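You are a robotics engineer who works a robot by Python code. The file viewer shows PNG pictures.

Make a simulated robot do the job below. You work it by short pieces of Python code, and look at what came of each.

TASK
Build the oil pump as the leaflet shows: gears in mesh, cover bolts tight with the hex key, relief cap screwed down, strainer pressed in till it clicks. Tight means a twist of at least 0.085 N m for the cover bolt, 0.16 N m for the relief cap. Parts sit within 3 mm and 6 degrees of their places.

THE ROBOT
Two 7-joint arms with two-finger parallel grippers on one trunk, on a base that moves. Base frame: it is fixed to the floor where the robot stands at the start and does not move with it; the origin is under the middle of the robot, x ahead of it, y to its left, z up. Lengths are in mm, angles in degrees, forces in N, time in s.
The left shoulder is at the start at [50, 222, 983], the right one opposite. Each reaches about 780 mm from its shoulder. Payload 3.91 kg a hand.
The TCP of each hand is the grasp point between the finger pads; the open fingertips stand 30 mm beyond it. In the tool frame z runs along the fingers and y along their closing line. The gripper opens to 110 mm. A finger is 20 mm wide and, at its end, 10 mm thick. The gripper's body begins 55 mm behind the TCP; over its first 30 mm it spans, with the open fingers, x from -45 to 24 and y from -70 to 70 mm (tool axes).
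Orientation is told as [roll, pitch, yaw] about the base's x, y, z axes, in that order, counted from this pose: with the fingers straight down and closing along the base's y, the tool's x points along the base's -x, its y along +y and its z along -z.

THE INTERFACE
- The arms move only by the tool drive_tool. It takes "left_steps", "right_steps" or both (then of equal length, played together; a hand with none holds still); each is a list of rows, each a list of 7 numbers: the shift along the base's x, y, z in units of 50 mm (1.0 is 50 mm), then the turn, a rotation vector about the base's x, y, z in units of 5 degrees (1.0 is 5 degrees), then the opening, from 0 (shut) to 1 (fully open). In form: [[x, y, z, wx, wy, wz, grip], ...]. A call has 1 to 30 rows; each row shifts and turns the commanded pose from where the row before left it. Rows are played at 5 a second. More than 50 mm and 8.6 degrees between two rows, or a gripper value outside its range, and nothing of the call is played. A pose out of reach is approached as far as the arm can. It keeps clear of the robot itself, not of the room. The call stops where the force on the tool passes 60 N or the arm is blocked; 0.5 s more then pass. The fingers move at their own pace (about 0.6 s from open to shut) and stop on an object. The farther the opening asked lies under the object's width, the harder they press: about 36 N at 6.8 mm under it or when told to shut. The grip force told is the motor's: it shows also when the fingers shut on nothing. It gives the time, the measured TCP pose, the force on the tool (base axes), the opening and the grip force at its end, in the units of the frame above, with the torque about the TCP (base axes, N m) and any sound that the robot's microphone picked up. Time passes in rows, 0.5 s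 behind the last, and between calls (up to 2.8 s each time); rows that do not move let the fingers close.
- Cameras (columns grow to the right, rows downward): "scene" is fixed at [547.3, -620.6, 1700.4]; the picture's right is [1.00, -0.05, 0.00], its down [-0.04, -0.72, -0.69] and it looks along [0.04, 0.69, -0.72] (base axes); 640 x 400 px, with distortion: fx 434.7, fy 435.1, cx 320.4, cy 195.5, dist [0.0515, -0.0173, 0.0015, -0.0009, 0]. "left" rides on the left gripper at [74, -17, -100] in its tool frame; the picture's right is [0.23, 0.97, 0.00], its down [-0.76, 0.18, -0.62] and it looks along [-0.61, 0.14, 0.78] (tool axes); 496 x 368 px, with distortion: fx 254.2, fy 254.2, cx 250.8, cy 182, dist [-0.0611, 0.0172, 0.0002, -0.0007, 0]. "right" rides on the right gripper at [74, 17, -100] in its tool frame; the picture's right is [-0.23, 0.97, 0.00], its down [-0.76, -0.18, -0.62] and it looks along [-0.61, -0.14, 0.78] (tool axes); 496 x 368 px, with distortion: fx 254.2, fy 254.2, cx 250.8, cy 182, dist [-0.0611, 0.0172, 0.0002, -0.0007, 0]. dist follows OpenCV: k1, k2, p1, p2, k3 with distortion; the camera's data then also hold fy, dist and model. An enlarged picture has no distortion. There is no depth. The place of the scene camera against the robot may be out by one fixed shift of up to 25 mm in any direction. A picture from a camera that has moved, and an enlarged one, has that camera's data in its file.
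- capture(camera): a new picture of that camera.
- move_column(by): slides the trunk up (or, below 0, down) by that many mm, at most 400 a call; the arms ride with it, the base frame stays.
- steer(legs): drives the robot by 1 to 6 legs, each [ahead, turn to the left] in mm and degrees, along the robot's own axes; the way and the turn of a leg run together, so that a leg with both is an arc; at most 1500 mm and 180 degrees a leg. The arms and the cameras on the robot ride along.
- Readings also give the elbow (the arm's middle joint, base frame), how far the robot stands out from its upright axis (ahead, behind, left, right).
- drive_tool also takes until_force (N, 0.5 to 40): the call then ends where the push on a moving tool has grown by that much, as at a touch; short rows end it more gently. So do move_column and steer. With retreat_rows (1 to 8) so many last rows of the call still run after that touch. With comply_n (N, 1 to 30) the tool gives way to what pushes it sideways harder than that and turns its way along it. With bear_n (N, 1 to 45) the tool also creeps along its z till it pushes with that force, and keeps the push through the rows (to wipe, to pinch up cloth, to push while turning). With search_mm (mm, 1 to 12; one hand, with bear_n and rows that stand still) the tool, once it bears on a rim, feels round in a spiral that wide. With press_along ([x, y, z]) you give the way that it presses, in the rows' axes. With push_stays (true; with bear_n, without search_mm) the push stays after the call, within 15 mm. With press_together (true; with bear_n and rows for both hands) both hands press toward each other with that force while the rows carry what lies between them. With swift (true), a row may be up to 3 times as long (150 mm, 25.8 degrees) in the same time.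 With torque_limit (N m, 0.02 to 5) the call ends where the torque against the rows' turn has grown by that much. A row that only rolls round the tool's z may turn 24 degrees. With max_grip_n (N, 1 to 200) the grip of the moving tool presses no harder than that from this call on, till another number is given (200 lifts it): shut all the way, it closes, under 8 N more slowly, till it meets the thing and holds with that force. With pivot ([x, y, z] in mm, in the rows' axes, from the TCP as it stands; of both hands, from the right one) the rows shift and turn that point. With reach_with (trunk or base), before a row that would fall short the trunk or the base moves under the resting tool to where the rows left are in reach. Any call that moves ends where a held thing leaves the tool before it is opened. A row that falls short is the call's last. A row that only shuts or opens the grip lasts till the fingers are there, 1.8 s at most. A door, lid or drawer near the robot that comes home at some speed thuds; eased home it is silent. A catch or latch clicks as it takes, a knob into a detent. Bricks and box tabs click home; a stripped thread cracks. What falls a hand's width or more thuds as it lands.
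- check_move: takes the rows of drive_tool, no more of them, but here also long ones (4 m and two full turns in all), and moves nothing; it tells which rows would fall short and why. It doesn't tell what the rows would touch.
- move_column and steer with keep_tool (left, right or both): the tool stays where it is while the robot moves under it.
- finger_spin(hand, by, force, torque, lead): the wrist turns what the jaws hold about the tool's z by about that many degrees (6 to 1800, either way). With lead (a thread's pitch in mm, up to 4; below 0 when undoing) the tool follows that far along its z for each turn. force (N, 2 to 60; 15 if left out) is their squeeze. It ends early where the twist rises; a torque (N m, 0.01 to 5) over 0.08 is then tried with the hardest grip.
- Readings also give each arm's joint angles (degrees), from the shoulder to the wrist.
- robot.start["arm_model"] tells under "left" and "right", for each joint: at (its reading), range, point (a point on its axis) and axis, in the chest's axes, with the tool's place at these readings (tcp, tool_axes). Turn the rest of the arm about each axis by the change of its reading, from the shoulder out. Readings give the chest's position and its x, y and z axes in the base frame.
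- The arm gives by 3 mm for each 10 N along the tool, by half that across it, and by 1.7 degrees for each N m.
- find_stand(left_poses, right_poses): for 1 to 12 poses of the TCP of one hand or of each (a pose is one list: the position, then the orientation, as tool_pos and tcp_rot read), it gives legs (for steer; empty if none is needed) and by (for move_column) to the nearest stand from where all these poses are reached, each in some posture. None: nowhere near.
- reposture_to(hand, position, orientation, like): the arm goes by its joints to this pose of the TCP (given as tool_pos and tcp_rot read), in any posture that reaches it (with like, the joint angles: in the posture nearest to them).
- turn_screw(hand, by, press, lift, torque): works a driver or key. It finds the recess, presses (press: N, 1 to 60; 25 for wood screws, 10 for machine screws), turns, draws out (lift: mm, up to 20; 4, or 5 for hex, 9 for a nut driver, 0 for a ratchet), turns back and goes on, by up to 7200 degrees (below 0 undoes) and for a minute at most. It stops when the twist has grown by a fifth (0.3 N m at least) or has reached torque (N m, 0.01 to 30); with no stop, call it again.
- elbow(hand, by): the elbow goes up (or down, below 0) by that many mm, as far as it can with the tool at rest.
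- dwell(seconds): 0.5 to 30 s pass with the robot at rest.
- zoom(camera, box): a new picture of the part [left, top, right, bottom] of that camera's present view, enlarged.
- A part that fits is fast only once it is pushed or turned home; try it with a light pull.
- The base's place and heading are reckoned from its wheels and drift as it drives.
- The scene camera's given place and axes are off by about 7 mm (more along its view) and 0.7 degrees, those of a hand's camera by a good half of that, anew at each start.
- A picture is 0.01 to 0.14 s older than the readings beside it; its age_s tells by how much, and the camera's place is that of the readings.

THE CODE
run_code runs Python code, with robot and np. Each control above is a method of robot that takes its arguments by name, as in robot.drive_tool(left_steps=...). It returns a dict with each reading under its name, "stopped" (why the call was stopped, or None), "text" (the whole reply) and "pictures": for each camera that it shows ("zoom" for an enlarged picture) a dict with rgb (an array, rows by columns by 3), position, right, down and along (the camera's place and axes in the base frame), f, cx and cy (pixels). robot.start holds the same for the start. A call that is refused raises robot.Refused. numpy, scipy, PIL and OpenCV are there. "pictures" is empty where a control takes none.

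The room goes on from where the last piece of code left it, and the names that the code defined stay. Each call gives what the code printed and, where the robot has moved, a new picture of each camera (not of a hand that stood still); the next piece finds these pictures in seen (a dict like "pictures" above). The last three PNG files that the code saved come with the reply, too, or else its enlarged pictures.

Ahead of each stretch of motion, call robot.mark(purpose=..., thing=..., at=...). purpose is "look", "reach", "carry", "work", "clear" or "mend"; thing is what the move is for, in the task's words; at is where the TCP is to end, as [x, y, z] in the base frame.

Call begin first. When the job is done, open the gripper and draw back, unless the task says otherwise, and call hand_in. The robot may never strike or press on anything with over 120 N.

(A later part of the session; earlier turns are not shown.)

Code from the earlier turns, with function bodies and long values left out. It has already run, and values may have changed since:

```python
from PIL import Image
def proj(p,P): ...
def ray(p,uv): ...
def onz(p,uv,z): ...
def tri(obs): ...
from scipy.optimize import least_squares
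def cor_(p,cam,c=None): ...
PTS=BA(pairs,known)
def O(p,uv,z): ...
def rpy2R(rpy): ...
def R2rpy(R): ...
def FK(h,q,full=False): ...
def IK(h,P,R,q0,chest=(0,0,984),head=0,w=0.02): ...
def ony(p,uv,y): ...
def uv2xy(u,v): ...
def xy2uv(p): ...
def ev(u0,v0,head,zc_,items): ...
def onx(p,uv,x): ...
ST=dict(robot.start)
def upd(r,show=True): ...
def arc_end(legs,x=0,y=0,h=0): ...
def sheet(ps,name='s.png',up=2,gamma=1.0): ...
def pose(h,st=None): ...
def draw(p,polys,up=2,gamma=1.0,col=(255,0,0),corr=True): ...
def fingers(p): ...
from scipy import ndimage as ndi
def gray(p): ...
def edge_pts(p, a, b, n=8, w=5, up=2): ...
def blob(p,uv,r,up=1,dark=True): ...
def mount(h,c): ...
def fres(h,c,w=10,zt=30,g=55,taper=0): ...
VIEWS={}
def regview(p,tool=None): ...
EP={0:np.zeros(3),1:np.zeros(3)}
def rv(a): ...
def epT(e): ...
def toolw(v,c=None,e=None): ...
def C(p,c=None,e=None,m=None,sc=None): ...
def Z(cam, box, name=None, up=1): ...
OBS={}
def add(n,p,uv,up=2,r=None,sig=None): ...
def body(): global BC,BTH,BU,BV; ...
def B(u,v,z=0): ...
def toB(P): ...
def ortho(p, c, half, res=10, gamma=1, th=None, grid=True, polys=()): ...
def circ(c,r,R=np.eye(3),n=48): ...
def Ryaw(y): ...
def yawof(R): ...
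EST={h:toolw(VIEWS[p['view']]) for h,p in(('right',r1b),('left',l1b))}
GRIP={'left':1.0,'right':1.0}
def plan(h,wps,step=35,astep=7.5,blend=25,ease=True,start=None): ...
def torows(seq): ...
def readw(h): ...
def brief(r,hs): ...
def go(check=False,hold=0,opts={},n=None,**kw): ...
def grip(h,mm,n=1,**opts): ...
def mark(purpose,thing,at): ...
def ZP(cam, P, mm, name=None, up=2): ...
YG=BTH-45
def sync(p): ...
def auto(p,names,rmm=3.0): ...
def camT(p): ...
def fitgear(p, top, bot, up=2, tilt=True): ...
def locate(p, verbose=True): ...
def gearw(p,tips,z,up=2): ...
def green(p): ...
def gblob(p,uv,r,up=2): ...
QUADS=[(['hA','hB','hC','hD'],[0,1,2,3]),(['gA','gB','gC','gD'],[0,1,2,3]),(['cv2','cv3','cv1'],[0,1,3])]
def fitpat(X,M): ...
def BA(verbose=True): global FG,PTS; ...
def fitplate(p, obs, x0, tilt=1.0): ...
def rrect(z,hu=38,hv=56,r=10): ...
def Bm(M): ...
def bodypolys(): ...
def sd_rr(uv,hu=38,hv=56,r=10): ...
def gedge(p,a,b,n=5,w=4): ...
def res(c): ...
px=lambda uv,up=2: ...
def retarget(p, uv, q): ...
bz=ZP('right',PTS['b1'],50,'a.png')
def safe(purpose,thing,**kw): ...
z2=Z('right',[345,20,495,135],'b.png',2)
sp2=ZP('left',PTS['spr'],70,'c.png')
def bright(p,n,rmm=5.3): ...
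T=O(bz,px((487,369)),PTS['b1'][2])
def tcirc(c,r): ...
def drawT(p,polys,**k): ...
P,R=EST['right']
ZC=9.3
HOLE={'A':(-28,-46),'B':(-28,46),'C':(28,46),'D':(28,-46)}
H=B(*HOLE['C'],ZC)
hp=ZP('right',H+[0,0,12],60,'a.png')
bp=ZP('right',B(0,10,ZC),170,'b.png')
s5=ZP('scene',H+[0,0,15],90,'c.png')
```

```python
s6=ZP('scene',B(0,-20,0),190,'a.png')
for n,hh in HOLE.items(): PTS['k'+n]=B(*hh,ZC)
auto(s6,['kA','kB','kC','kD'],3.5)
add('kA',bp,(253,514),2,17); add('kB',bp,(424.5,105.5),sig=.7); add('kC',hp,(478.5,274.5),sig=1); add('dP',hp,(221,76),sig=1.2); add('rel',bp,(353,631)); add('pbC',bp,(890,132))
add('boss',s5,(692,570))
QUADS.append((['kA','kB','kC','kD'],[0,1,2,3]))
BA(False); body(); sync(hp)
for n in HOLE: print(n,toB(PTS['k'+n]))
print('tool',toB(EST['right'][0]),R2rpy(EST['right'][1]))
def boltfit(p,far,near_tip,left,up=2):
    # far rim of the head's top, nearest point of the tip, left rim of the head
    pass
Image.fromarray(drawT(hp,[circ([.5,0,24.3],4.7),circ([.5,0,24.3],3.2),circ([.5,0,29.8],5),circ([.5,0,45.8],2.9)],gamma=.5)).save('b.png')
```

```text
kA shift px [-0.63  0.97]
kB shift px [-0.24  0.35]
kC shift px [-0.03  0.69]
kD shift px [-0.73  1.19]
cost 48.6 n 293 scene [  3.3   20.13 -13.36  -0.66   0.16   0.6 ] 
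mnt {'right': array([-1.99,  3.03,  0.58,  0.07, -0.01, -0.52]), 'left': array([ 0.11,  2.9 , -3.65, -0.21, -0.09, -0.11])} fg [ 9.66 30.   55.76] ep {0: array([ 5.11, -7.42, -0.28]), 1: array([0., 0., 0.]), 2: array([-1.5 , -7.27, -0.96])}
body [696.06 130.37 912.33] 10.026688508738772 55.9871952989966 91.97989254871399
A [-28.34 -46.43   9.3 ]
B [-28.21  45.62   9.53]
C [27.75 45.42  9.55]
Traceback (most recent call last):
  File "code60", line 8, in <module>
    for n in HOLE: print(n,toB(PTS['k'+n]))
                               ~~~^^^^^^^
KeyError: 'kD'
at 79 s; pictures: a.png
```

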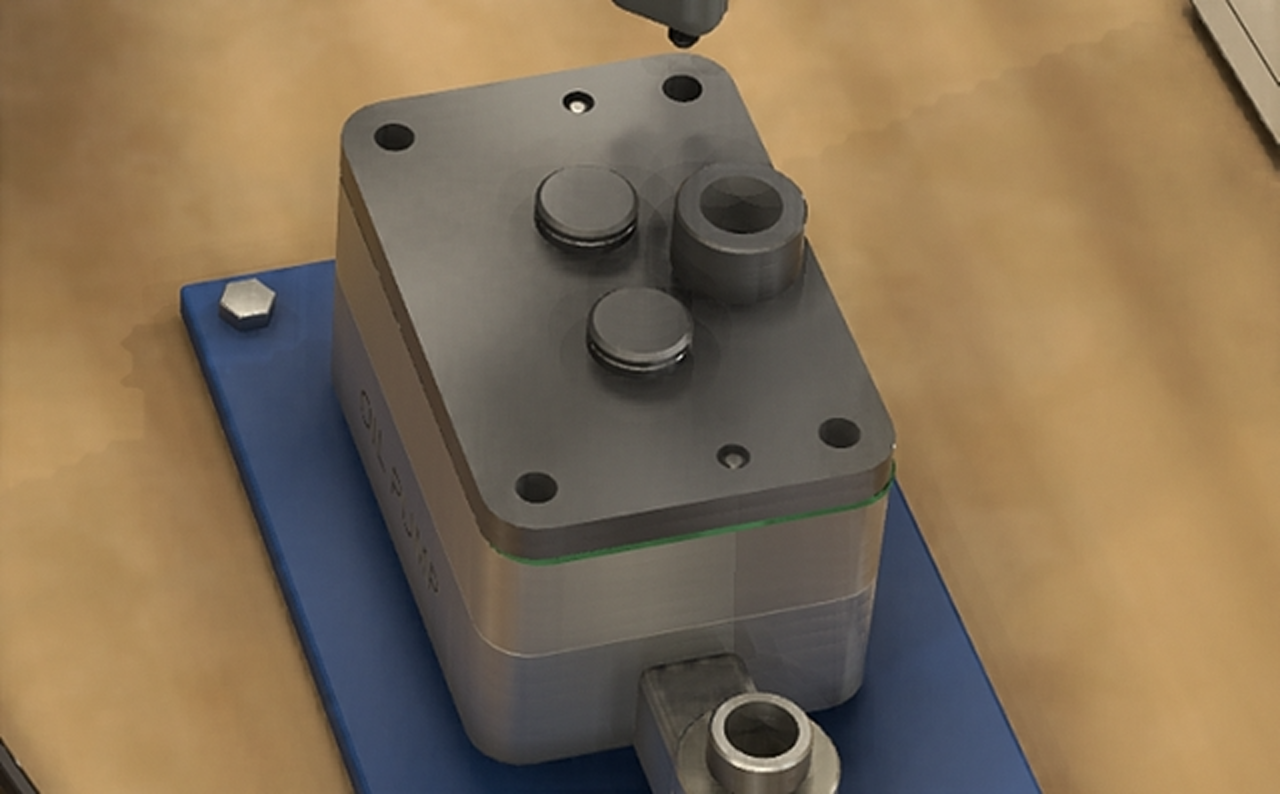

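```python
PTS['kD']=B(27.7,-46.5,9.4); ZC=9.45
print('tool',toB(EST['right'][0]),R2rpy(EST['right'][1]))
Image.fromarray(drawT(hp,[circ([.5,0,24.3],4.7),circ([.5,0,24.3],3.2),circ([.5,0,29.8],5),circ([.5,0,45.8],2.9)],gamma=.5)).save('b.png')
P,R=EST['right']
Image.fromarray(draw(s5,[circ(P+R@[.5,0,z],2.9) for z in(44,46,48)]+[np.array([[10,s*5,0],[10,s*5,30],[-10,s*5,30],[-10,s*5,0]])@R.T+P for s in(-1,1,-3,3)],up=3)[900:1400,700:1300]).resize((1200,1000)).save('a.png')
```

```text
tool [27.6  44.98 66.8 ] [ -0.04  -0.11 -34.57]
at 79 s; pictures: b.png, a.png
```

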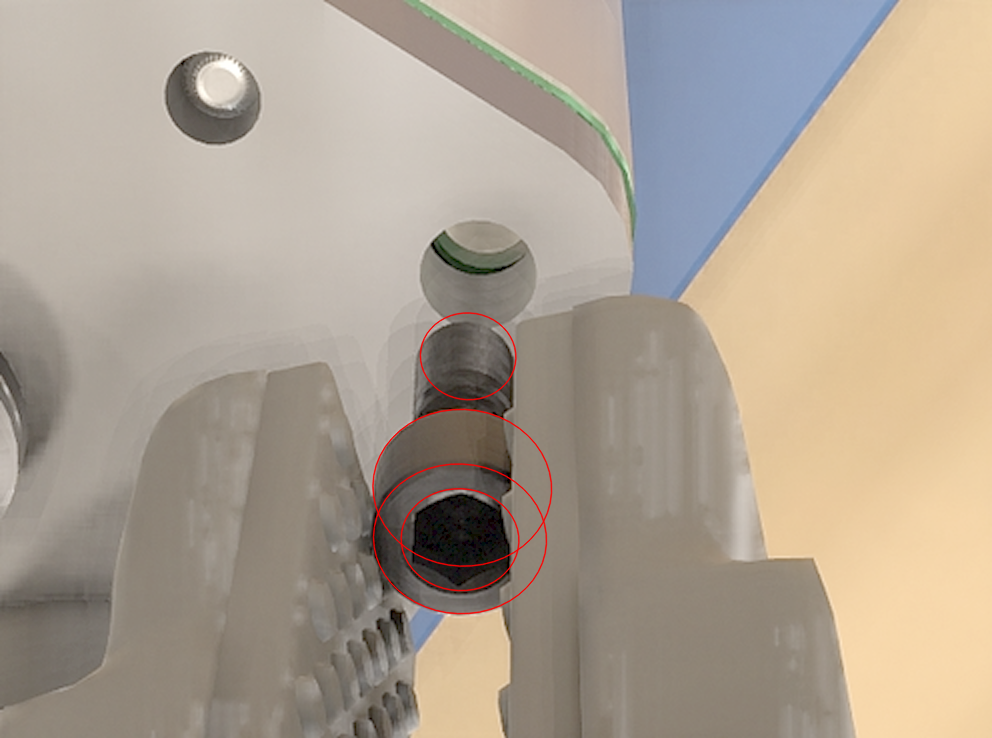

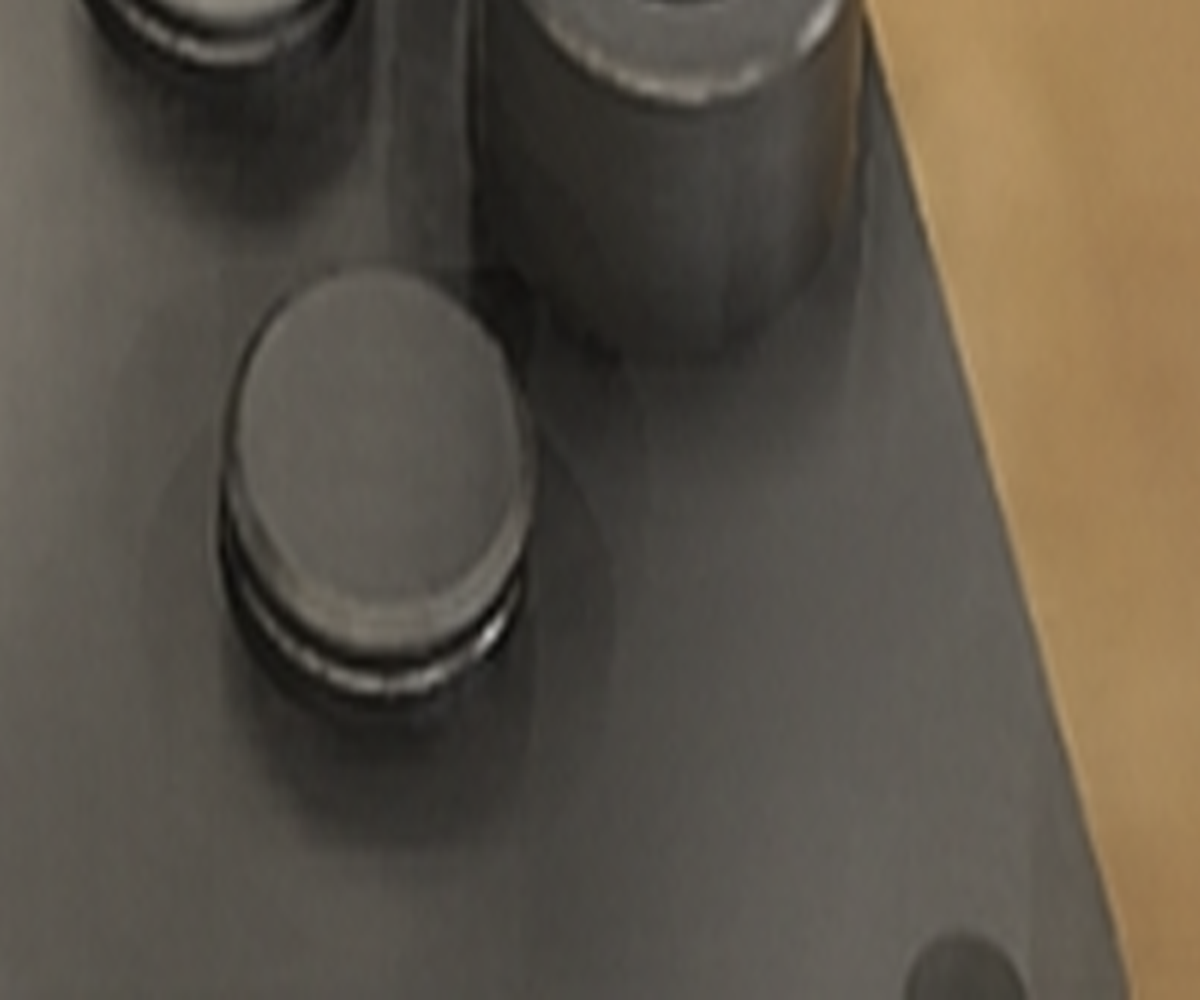

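```python
P,R=EST['right']; H=B(27.9,45.8,ZC); T=H-R@np.array([.4,-.1,0])
mark('carry','cover bolt',T+[0,0,37])
go(right=[(T+[0,0,48],Ryaw(yawof(R)))],step=6)
r=go(right=[(T+[0,0,31],)],step=2.5,ease=False,opts=dict(until_force=3))
hp=ZP('right',H+[0,0,8],60,'a.png')
def viewinfo(p):
    v=VIEWS[p['view']]; Re,te=epT(EP[v['ep']]); print('view tool',toB(Re@v['Pt']+te),'cam',toB(Re@v['Pc']+te),'avg',toB(toolw(v)[0]),R2rpy(toolw(v)[1]))
viewinfo(hp)
```

```text
t 79.9 stopped: None
  | right joints allow a turn about the tool's z of: [260.0, -80.0]
  right read [716.69 179.13 970.4 ] B [28.8  44.43 58.07] rpy [  0.1    0.   -34.46] read-est [ 0.74 -1.05  0.62] gap 8.8 gf 23.1
     F [0.2, 0.3, 0.0] None T [-0.03, 0.03, 0.01] q [99.5, -10.3, -106.0, 68.2, -74.3, 77.3, -90.8]
t 82.0 stopped: stopped in row 7 (right hand): the force on the tool changed by as much as was asked; the commanded pose now lies on the row's line, as far along as the tool got
  | right joints allow a turn about the tool's z of: [270.0, -80.0]
  | stopped in row 7 (right hand): the force on the tool changed by as much as was asked; the commanded pose now lies on the row's line, as far along as the tool got
  right read [715.31 180.16 955.  ] B [27.62 45.68 42.67] rpy [  0.1    0.   -34.46] read-est [-0.64 -0.03  2.22] gap 8.8 gf 23.4
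     F [-0.4, 0.8, 0.4] None T [0.01, -0.02, 0.01] q [98.2, -10.5, -106.9, 68.1, -75.3, 76.1, -90.6]
  est reset right
view tool [27.62 45.68 42.67] cam [28.96 46.2  43.13] avg [28.29 45.94 42.9 ] [  0.14  -0.07 -34.61]
at 82 s; pictures: scene, right, a.png
```

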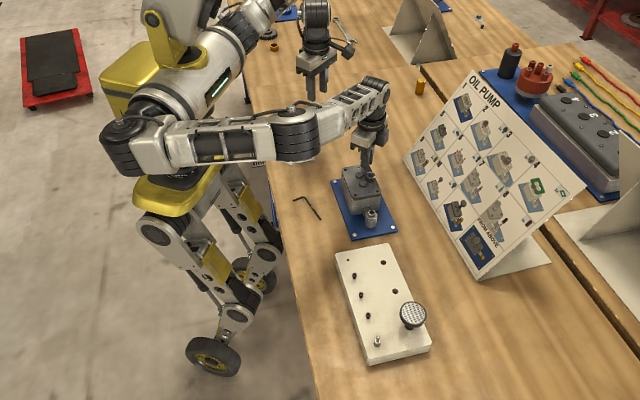

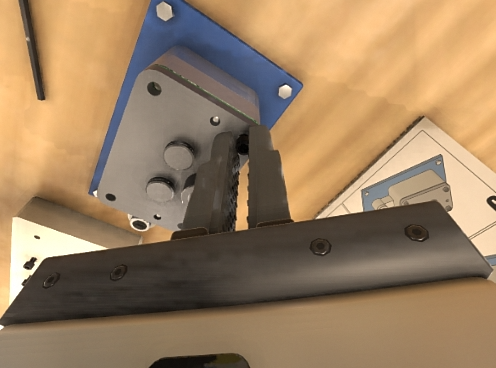

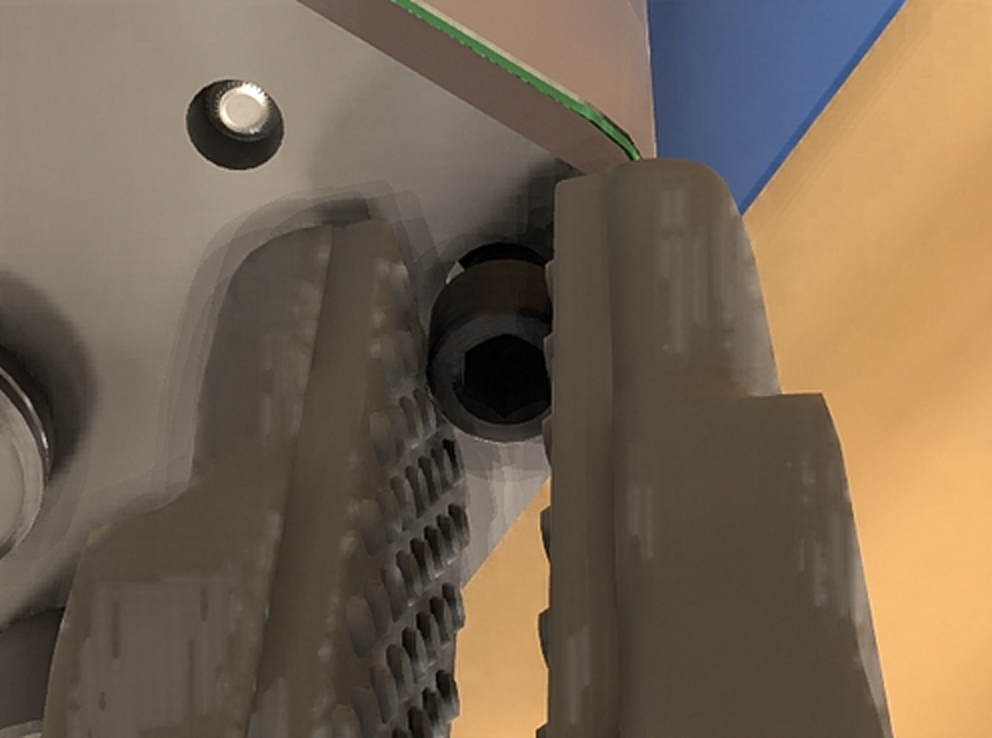

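```python
mark('work','cover bolt',EST['right'][0]-[0,0,1.5])
r=upd(robot.finger_spin(hand='right',by=540,force=10,torque=0.04,lead=1.0),False); brief(r,['right'])
EST['right']=readw('right'); GRIP['right']=ST['right_finger_gap']/110
hp=ZP('right',H+[0,0,8],60,'a.png'); viewinfo(hp)
```

```text
t 109.4 stopped: None
  | fingers rolled: 540.0
  | strokes: 4
  right read [714.81 180.36 954.6 ] B [27.17 45.97 42.27] rpy [ -0.3   -0.1  145.24] read-est [-0.5   0.21 -0.4 ] gap 15.9 gf 0.1
     F [0.5, 0.1, 0.1] [0.18, 0.18, -0.04] T [-0.01, -0.01, 0.0] q [99.7, -11.0, -109.7, 68.2, -72.4, 73.8, 89.3]
view tool [27.17 45.97 42.27] cam [27.8  46.38 42.34] avg [27.48 46.18 42.31] [ -0.27  -0.23 144.99]
at 109 s; pictures: scene, right, a.png
```

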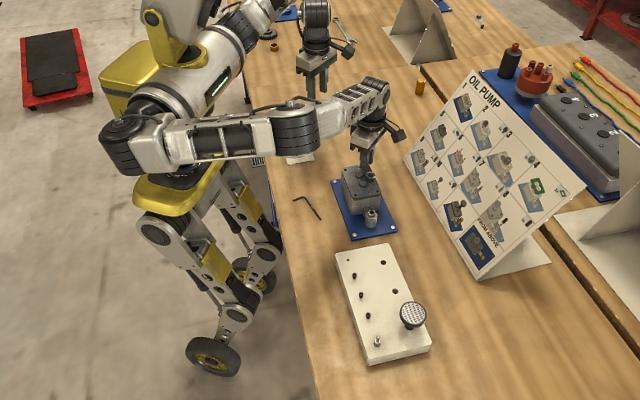

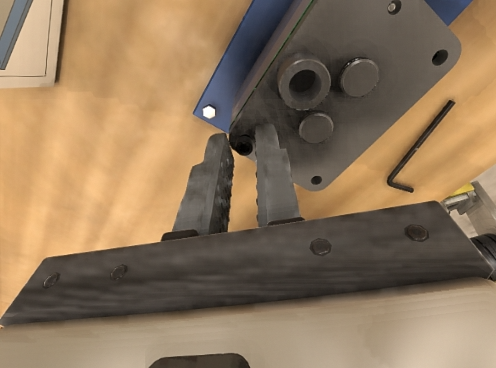

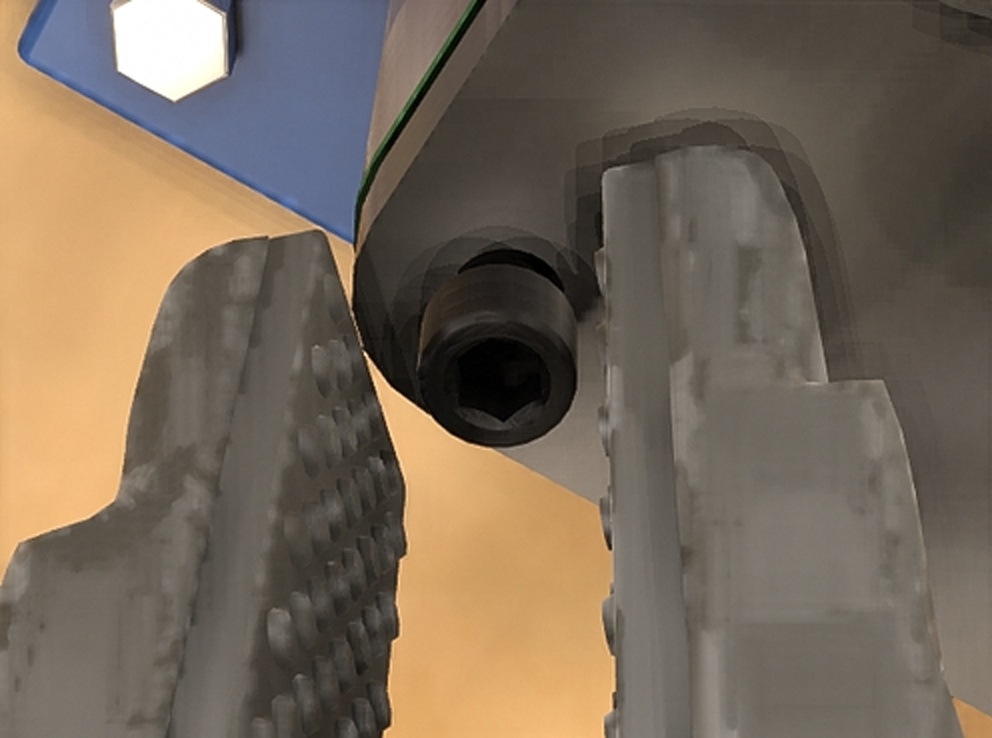

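```python
bp=ZP('right',B(0,5,ZC),190,'a.png'); s7=ZP('scene',H+[0,0,5],60)
Image.fromarray(draw(s7,[circ(B(28,46,ZC+z),4.7) for z in(7.5,9.2)])).save('b.png')
```

```text
at 109 s; pictures: a.png, b.png
```

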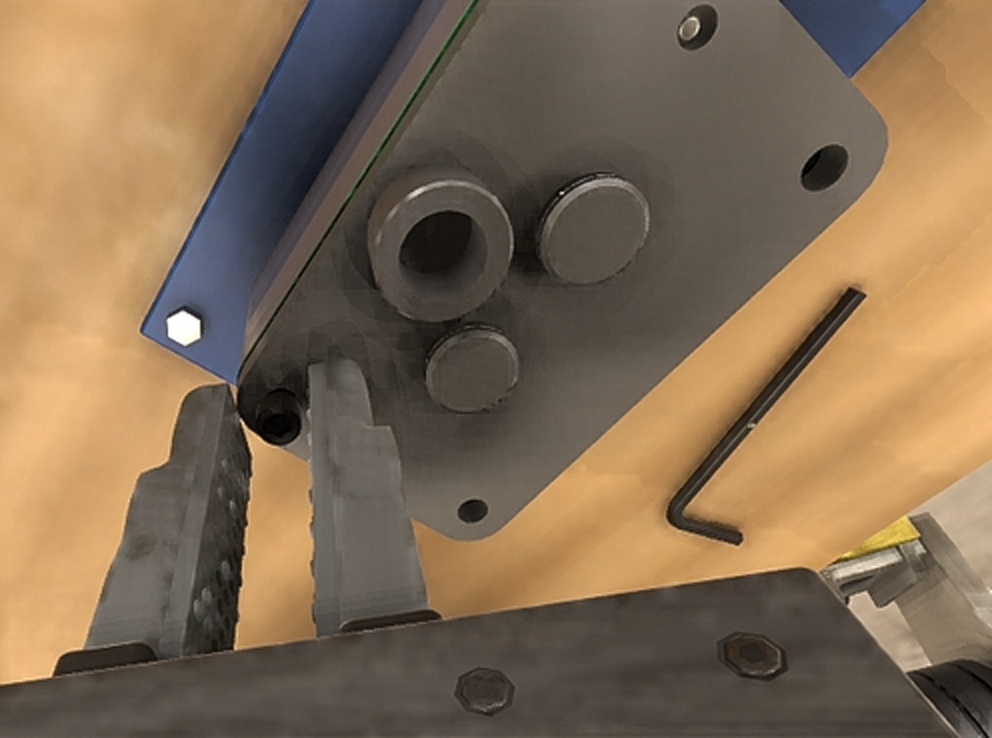

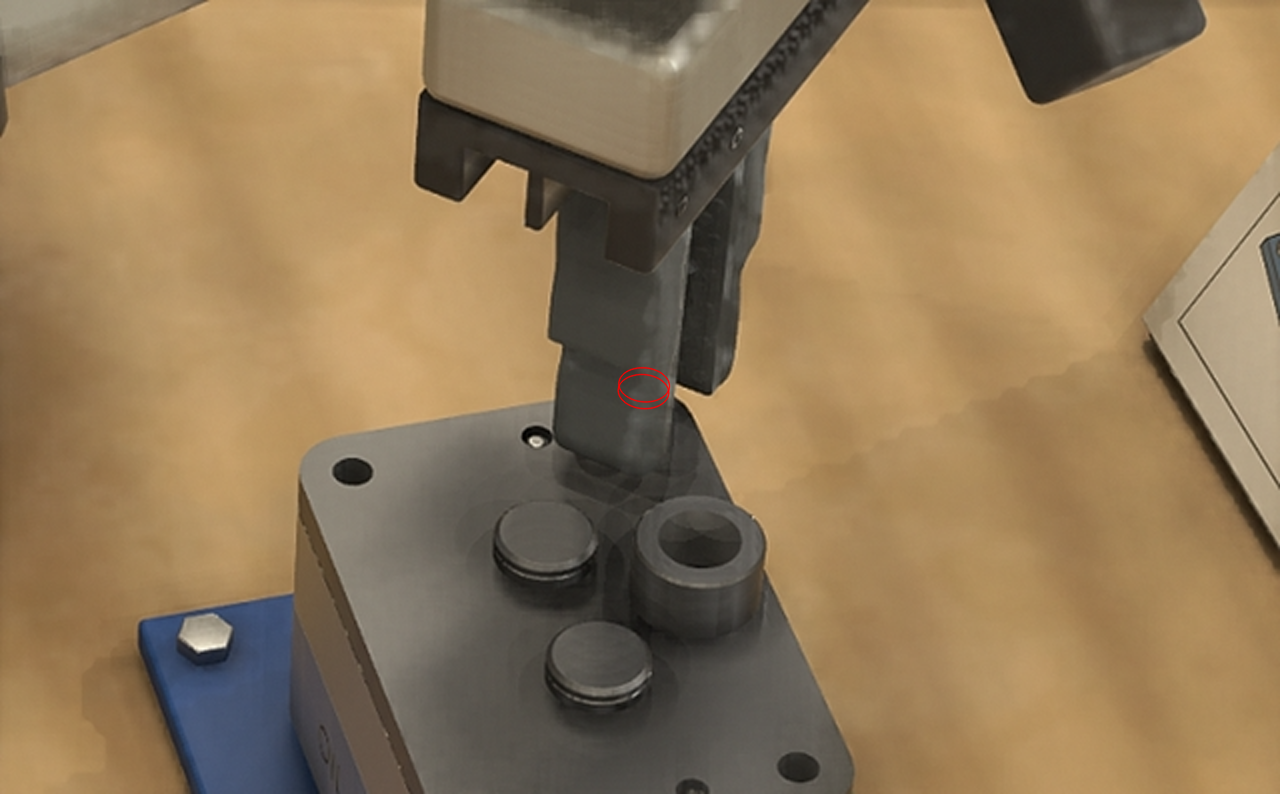

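```python
add('kA',bp,(824,167.5),sig=.7); add('kB',bp,(472,510.5),2,13); add('dM',bp,(689,29)); add('pbC',bp,(184,327)); add('boss',bp,(443,250.5)); add('k5',bp,(751,426))
QUADS[3]=(['kA','kB','kC'],[0,1,2])
BA(False); body(); sync(bp); viewinfo(bp); print(toB(PTS['boss']),[toB(PTS[n]) for n in('kA','kB','kC')])
def headz(p,uv,hole):
    q=C(p); d=ray(q,px(uv)); c=B(*HOLE[hole]); t=((c-q['position'])[:2]@d[:2])/(d[:2]@d[:2]); X=q['position']+d*t; print('head top',toB(X),'above cover',toB(X)[2]-ZC); return X
X=headz(hp,(497,383),'C')
Image.fromarray(draw(hp,[circ(X,4.7),circ(X-[0,0,5.5],5),circ(PTS['kC'],3.5)],gamma=.5)).save('a.png')
```

```text
cost 51.9 n 313 scene [  3.32  20.03 -13.15  -0.67   0.16   0.6 ] 
mnt {'right': array([-2.  ,  3.03,  0.51,  0.08,  0.01, -0.53]), 'left': array([ 0.1 ,  2.92, -3.66, -0.2 , -0.08, -0.11])} fg [ 9.67 30.   55.77] ep {0: array([ 5.17, -7.39, -0.28]), 1: array([0., 0., 0.]), 2: array([-1.52, -7.31, -0.95])}
body [696.04 130.38 912.28] 10.03115349753575 55.98691398882027 91.9822907178523
view tool [27.16 45.93 42.32] cam [27.79 46.35 42.39] avg [27.41 45.94 43.  ] [ -0.26  -0.22 145.01]
[23.49 -1.18 23.79] [array([-28.38, -46.45,   9.45]), array([-28.22,  45.56,   9.48]), array([27.78, 45.44,  9.47])]
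head top [27.66 45.81 19.15] above cover 9.703630820632089
at 109 s; pictures: a.png
```

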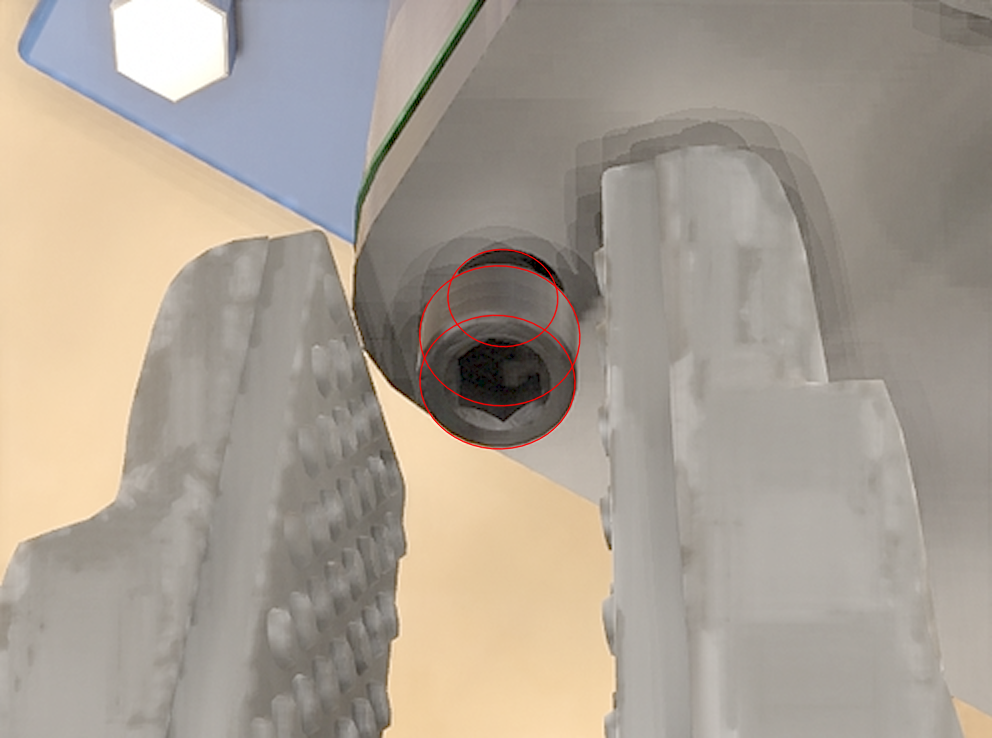

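```python
P,R=EST['right']; mark('work','cover bolt',P)
grip('right',0,max_grip_n=15)
r=go(right=[(P+[0,0,2.0],)],step=.7,ease=False,hold=2,opts=dict(until_force=5))
hp2=ZP('right',H+[0,0,8],60); viewinfo(hp2); sheet([hp,hp2],'a.png',2,gamma=.5)
```

```text
t 110.2 stopped: None
  | right joints allow a turn about the tool's z of: [90.0, -260.0]
  right read [714.78 180.43 954.6 ] B [27.18 46.03 42.32] rpy [ -0.3   -0.1  145.25] read-est [-0.24  0.05 -0.68] gap 8.5 gf 21.3
     F [0.0, -0.8, 0.2] [0.12, -0.02, -0.13] T [-0.01, -0.02, 0.0] q [99.7, -11.0, -109.7, 68.2, -72.4, 73.8, 89.3]
t 111.8 stopped: stopped in row 5 (right hand): the force on the tool changed by as much as was asked; the commanded pose now lies on the row's line, as far along as the tool got
  | right joints allow a turn about the tool's z of: [90.0, -260.0]
  | stopped in row 5 (right hand): the force on the tool changed by as much as was asked; the commanded pose now lies on the row's line, as far along as the tool got
  right read [714.78 180.43 954.6 ] B [27.18 46.03 42.32] rpy [ -0.3   -0.1  145.25] read-est [-0.24  0.05 -2.68] gap 8.4 gf 20.4
     F [-1.1, -1.1, 0.4] [-0.01, -0.1, -2.31] T [-0.01, 0.02, -0.01] q [99.7, -11.0, -109.7, 68.1, -72.4, 73.8, 89.3]
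  est reset right
view tool [27.16 45.93 42.32] cam [27.79 46.35 42.39] avg [27.41 45.94 43.  ] [ -0.26  -0.22 145.01]
at 112 s; pictures: scene, right, a.png
```

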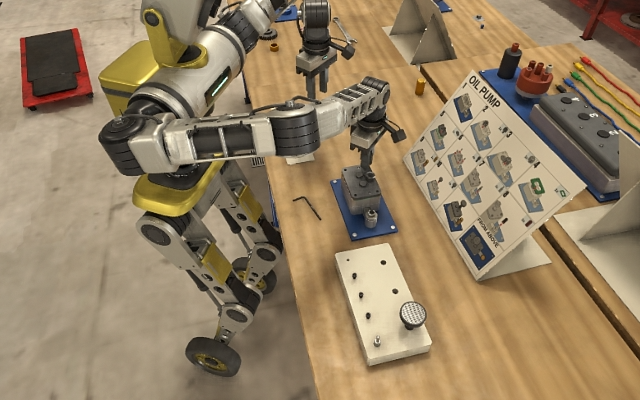

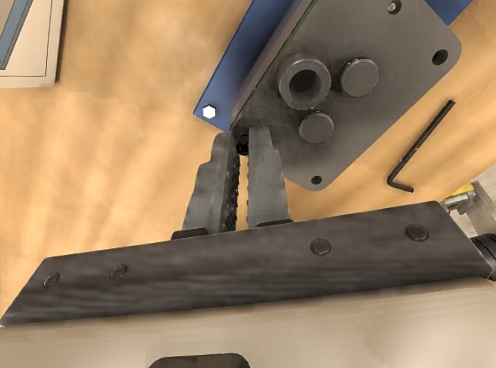

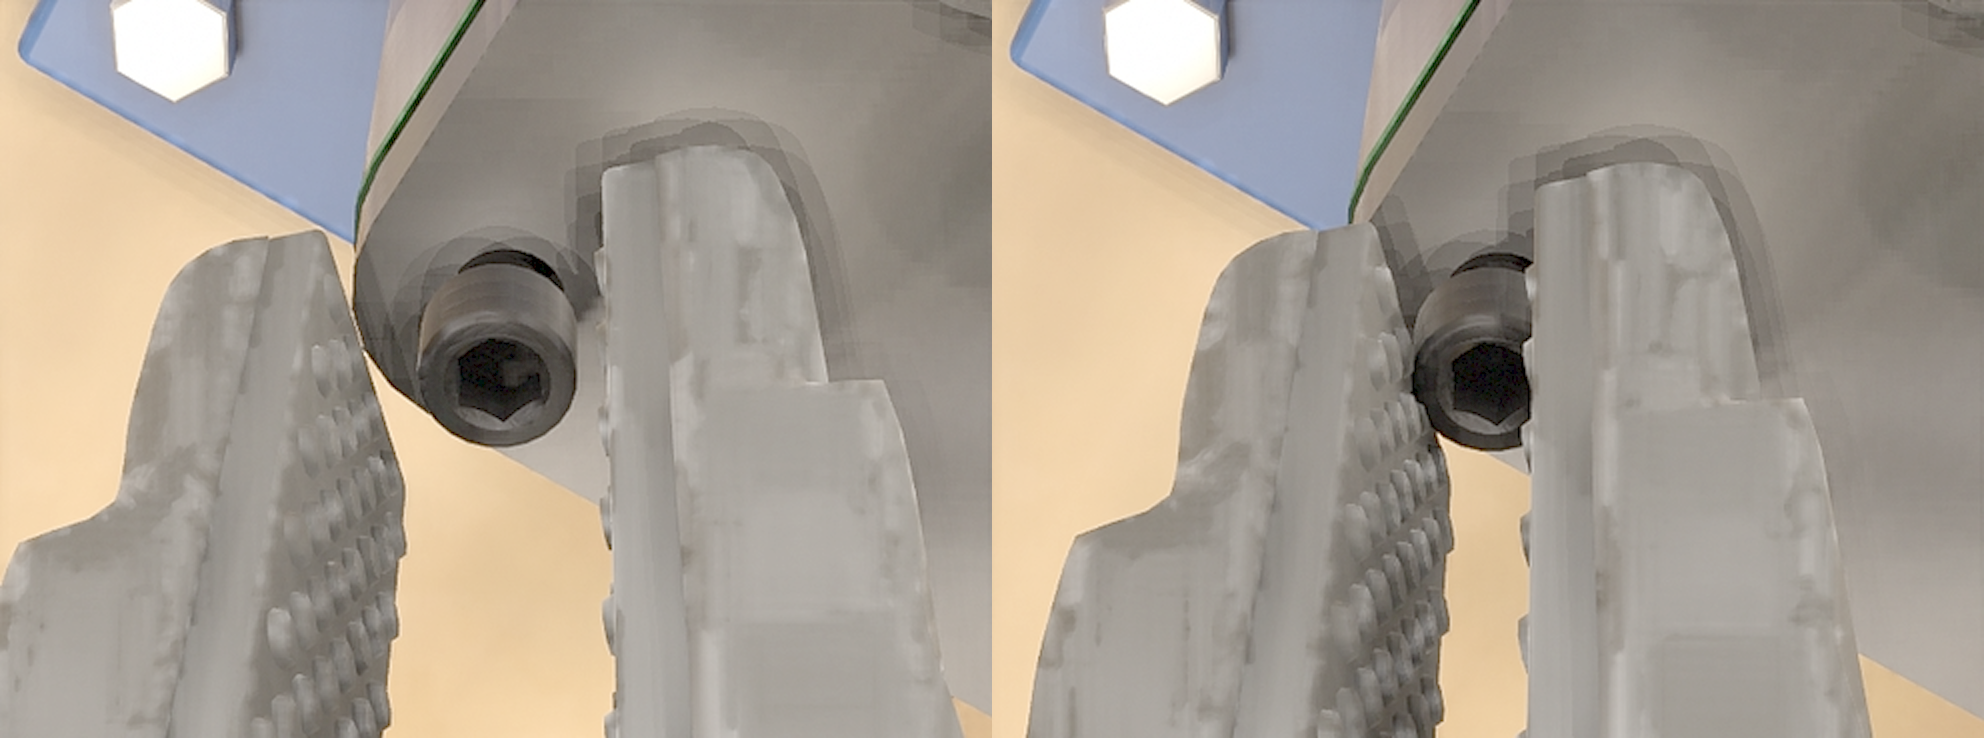

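```python
sync(hp2); P,R=EST['right']; YB=-20
mark('clear','cover bolt',P+[0,0,40]); grip('right',20)
T=PTS['b2']
wr=[(P+[0,0,45],160,22),((P+T)/2+[0,0,85],-105,24),(T+[0,0,85],YB-10,24),(T+[0,0,46],YB,24)]
mark('reach','cover bolt',T+[0,0,46]); go(right=wr,blend=25,astep=16,opts=dict(swift=True))
bz=ZP('right',T,50,'a.png')
```

```text
t 112.3 stopped: None
  | right joints allow a turn about the tool's z of: [90.0, -260.0]
  right read [714.88 180.43 954.7 ] B [27.27 46.01 42.42] rpy [ -0.3   -0.1  145.25] read-est [-0.14  0.04 -0.58] gap 19.4 gf 0.0
     F [0.4, 0.3, 1.1] [-0.29, 0.06, 0.22] T [0.0, -0.01, -0.03] q [99.7, -11.0, -109.6, 68.1, -72.4, 73.8, 89.3]
t 115.5 stopped: None
  | right joints allow a turn about the tool's z of: [300.0, -40.0]
  right read [ 650.63 -130.45  942.1 ] B [ -90.14 -248.93   29.82] rpy [  0.2    0.2  -19.75] read-est [-0.01 -1.38  1.2 ] gap 23.7 gf 0.1
     F [-0.1, 0.1, 0.1] None T [0.0, -0.01, -0.02] q [94.2, 41.5, -104.0, 94.3, -87.4, 78.6, -128.6]
at 115 s; pictures: scene, right, a.png
```

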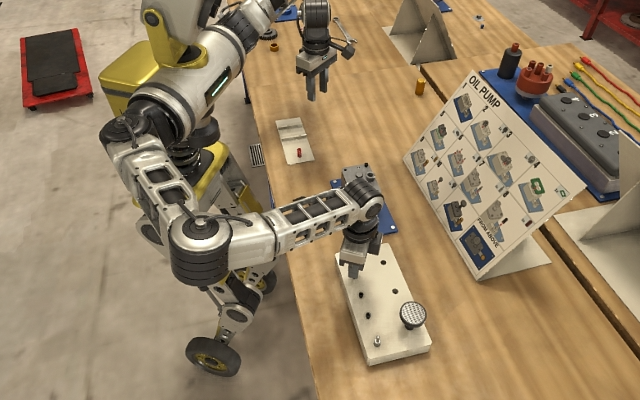

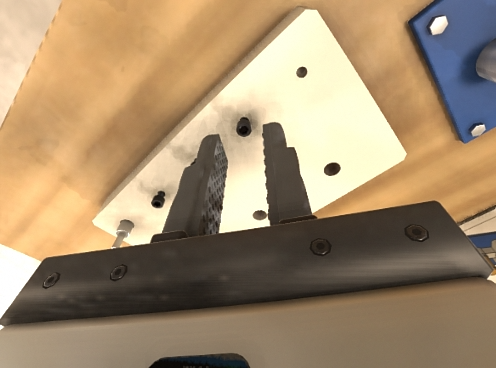

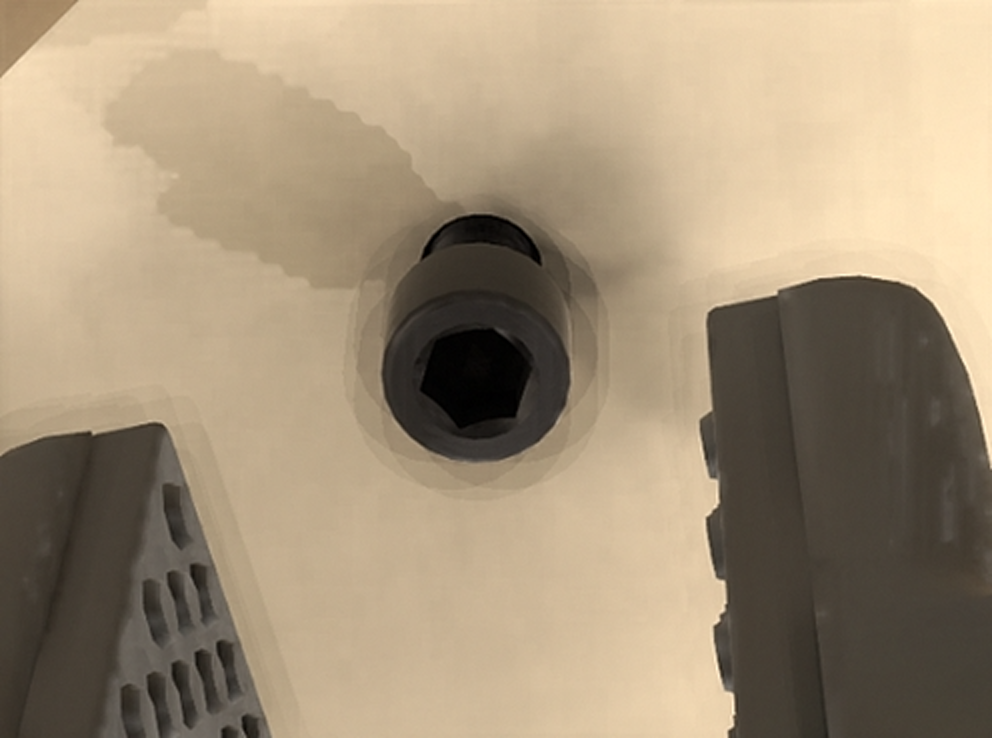

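```python
def circfit(p,Pg,r,span=180,w=1.8,sign=1,chan=None,dirv=None,freer=False):
    # fit a level circle by radial edge search; sign=+1: brighter outside. span: half-angle about the far side
    q=C(p); g=ndi.gaussian_filter(gray(p) if chan is None else chan,0.8); c=np.array(Pg,float)
    d=(c-q['position']) if dirv is None else dirv; a0=np.arctan2(d[1],d[0]); rr=r
    for it in range(3):
        A=a0+np.radians(np.linspace(-span,span,41)); s=np.linspace(-w,w,73); pts=[]
        for a in A:
            X=c+(rr+s)[:,None]*[np.cos(a),np.sin(a),0]; uv=proj(q,X)
            pr=ndi.map_coordinates(g,[uv[:,1],uv[:,0]],order=1,mode='nearest'); pts.append(X[np.argmax(sign*np.gradient(pr))])
        pts=np.array(pts)
        f=least_squares(lambda x: np.r_[np.linalg.norm(pts[:,:2]-x[:2],axis=1)-x[2],(x[2]-r)*(0 if freer else 30)],np.r_[c[:2],r],loss='cauchy',f_scale=.1)
        c[:2]=f.x[:2]; rr=f.x[2]; w=max(w*.5,.5)
    print('circfit',toB(c),'shift',c-Pg,'r',round(rr,2),'mad',round(float(np.median(np.abs(f.fun[:-1]))),3)); return c
def addc(n,p,c,sig=.8): add(n,p,proj(C(p),c)[0],1,sig=sig)
def pickbolt(n,others):
    bz=ZP('right',PTS[n],50); c=circfit(bz,PTS[n]-[0,0,.4],4.9,95); addc(n,bz,c+[0,0,.4])
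    for o in others:
        z=ZP('right',PTS[o],50); addc(o,z,circfit(z,PTS[o]-[0,0,.4],4.9,95)+[0,0,.4],sig=1.5)
    locate(bz); return bz,circfit(bz,PTS[n]-[0,0,.4],4.9,95)+[0,0,.4]
bz,T=pickbolt('b2',['b4']); print(O(bz,px((477,378)),T[2])-T)
def takebolt(T,hole,YP):
    mark('reach','cover bolt',T+[0,0,24]); go(right=[(T+[0,0,24.3],YB,18)],step=9)
    grip('right',0,max_grip_n=20)
    P,R=EST['right']; H=B(*HOLE[hole],ZC)
    mark('carry','cover bolt',H+[0,0,35])
    go(right=[(P+[0,0,22],)],step=14)
    safe('carry','cover bolt',right=[(P+[0,0,80],),(H+[0,0,82],YP),(H+[0,0,56],YP)],blend=30)
    hp=ZP('right',H+[0,0,12],60,'a.png'); bp=ZP('right',B(0,0,ZC),200,'b.png'); return hp,bp
q,e=IK('right',B(-28,-46,60),Ryaw(25),np.array(ST['right_joint angles']),ST['chest position'],-20.6); print(q)
hp,bp=takebolt(T,'A',25)
```

```text
circfit [ -90.2  -248.8   -17.78] shift [-0.09 -1.26  0.  ] r 4.9 mad 0.044
circfit [ -89.95 -345.01  -18.02] shift [ 0.43 -1.47  0.  ] r 4.9 mad 0.041
located B [ -89.39 -247.24   29.65] rpy [  0.17   0.04 -20.1 ] vs est [0.43 0.41 1.03] c [ 0.11  1.15 -0.23  0.03  0.   -0.07] res 1.1324818454555536
circfit [ -89.95 -247.58  -17.78] shift [-0.05 -0.01  0.  ] r 4.9 mad 0.033
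[-0.02  0.11  0.  ]
[  96.43   11.76 -100.25   90.3   -83.68   81.09 -148.12]
t 116.8 stopped: None
  | right joints allow a turn about the tool's z of: [300.0, -40.0]
  right read [ 649.04 -130.22  918.5 ] B [ -91.68 -248.43    6.22] rpy [ -0.5    0.   -19.65] read-est [-1.56 -1.14 -0.7 ] gap 19.6 gf 0.0
     F [-0.1, 0.3, 0.1] None T [0.01, -0.02, -0.02] q [91.8, 41.0, -105.0, 93.7, -89.8, 76.4, -128.4]
t 117.6 stopped: None
  | right joints allow a turn about the tool's z of: [300.0, -40.0]
  right read [ 649.14 -130.32  918.7 ] B [ -91.6  -248.54    6.42] rpy [ -0.5    0.   -19.65] read-est [-1.46 -1.24 -0.5 ] gap 9.1 gf 21.4
     F [-0.6, 0.0, 0.4] [-0.04, -0.29, -0.42] T [-0.03, -0.02, -0.01] q [91.8, 41.0, -105.0, 93.7, -89.8, 76.4, -128.4]
t 118.5 stopped: None
  | right joints allow a turn about the tool's z of: [300.0, -40.0]
  right read [ 651.36 -129.06  940.5 ] B [ -89.19 -247.69   28.22] rpy [ -0.4   -0.1  -19.65] read-est [ 0.76  0.02 -0.7 ] gap 9.0 gf 21.0
     F [-0.1, 0.0, -0.7] None T [-0.02, -0.03, 0.03] q [93.8, 41.4, -103.8, 94.3, -88.2, 78.8, -128.6]
t 121.0 stopped: None
  | right joints allow a turn about the tool's z of: [350.0, -20.0]
  right read [675.9   78.66 976.1 ] B [-28.84 -47.41  63.82] rpy [-0.3  -0.1  25.35] read-est [-0.59 -1.54 -1.63] gap 9.0 gf 20.6
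     F [-0.1, 0.0, -0.4] None T [0.02, 0.0, 0.03] q [94.8, 12.2, -97.8, 90.9, -85.7, 83.3, -147.8]
at 121 s; pictures: scene, right, a.png, b.png
```

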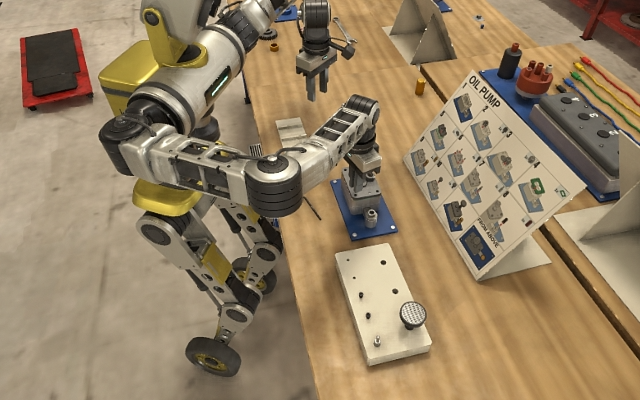

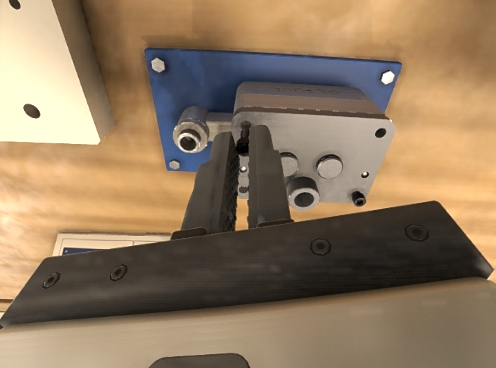

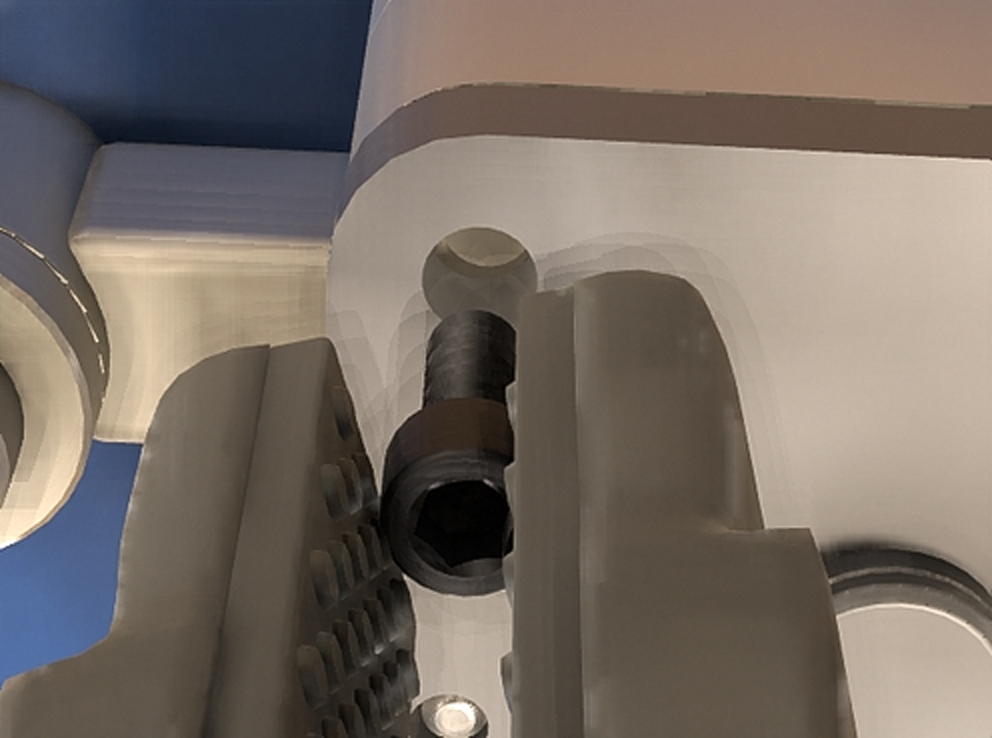

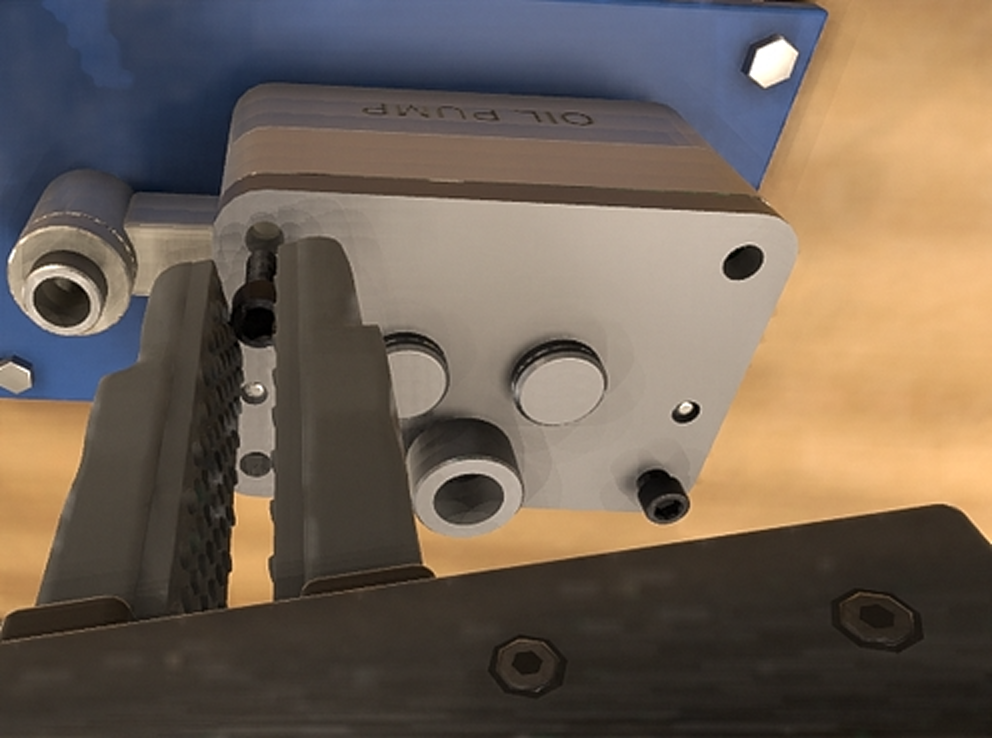

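```python
add('kA',hp,(480,281),sig=1); add('kB',bp,(743,262),2,18); add('kD',bp,(256,464)); add('boss',bp,(469,497)); add('rel',bp,(60,299)); add('pbB',bp,(772,62)); add('dP',bp,(687,409)); add('dM',hp,(455,717),sig=1.5)
PTS['kD']=B(27.65,-46.55,9.45); locate(hp)
def boltinhand(hp,far,tip,left):
    q=camT(hp)
    def at(uv,z): return onz(q,px(uv),z)
    a=at(far,24.8); b=at(tip,44.8); c=at(left,40); print('head x',a[0]+4.9*.97,'tip x',b[0]-2.95*.97,'shank y',c[1]+2.97*1.0, 'pts',a,b,c)
boltinhand(hp,(468,595),(472,310),(426,365))
Image.fromarray(drawT(hp,[circ([0,0,24.8],4.9),circ([0,0,29.8],5),circ([0,0,44.8],2.95)],gamma=.5)).save('b.png')
```

```text
located B [-29.12 -46.69  64.7 ] rpy [-0.17 -0.06 25.2 ] vs est [-0.99 -0.88 -0.75] c [-0.58  0.62  0.67  0.04  0.   -0.  ] res 2.599360764636932
head x -0.5244657993752355 tip x -0.5323348643138464 shank y 0.7537510225358885 pts [-5.28 -0.96 24.8 ] [ 2.33  0.67 44.8 ] [ 1.72 -2.22 40.  ]
at 121 s; pictures: b.png
```

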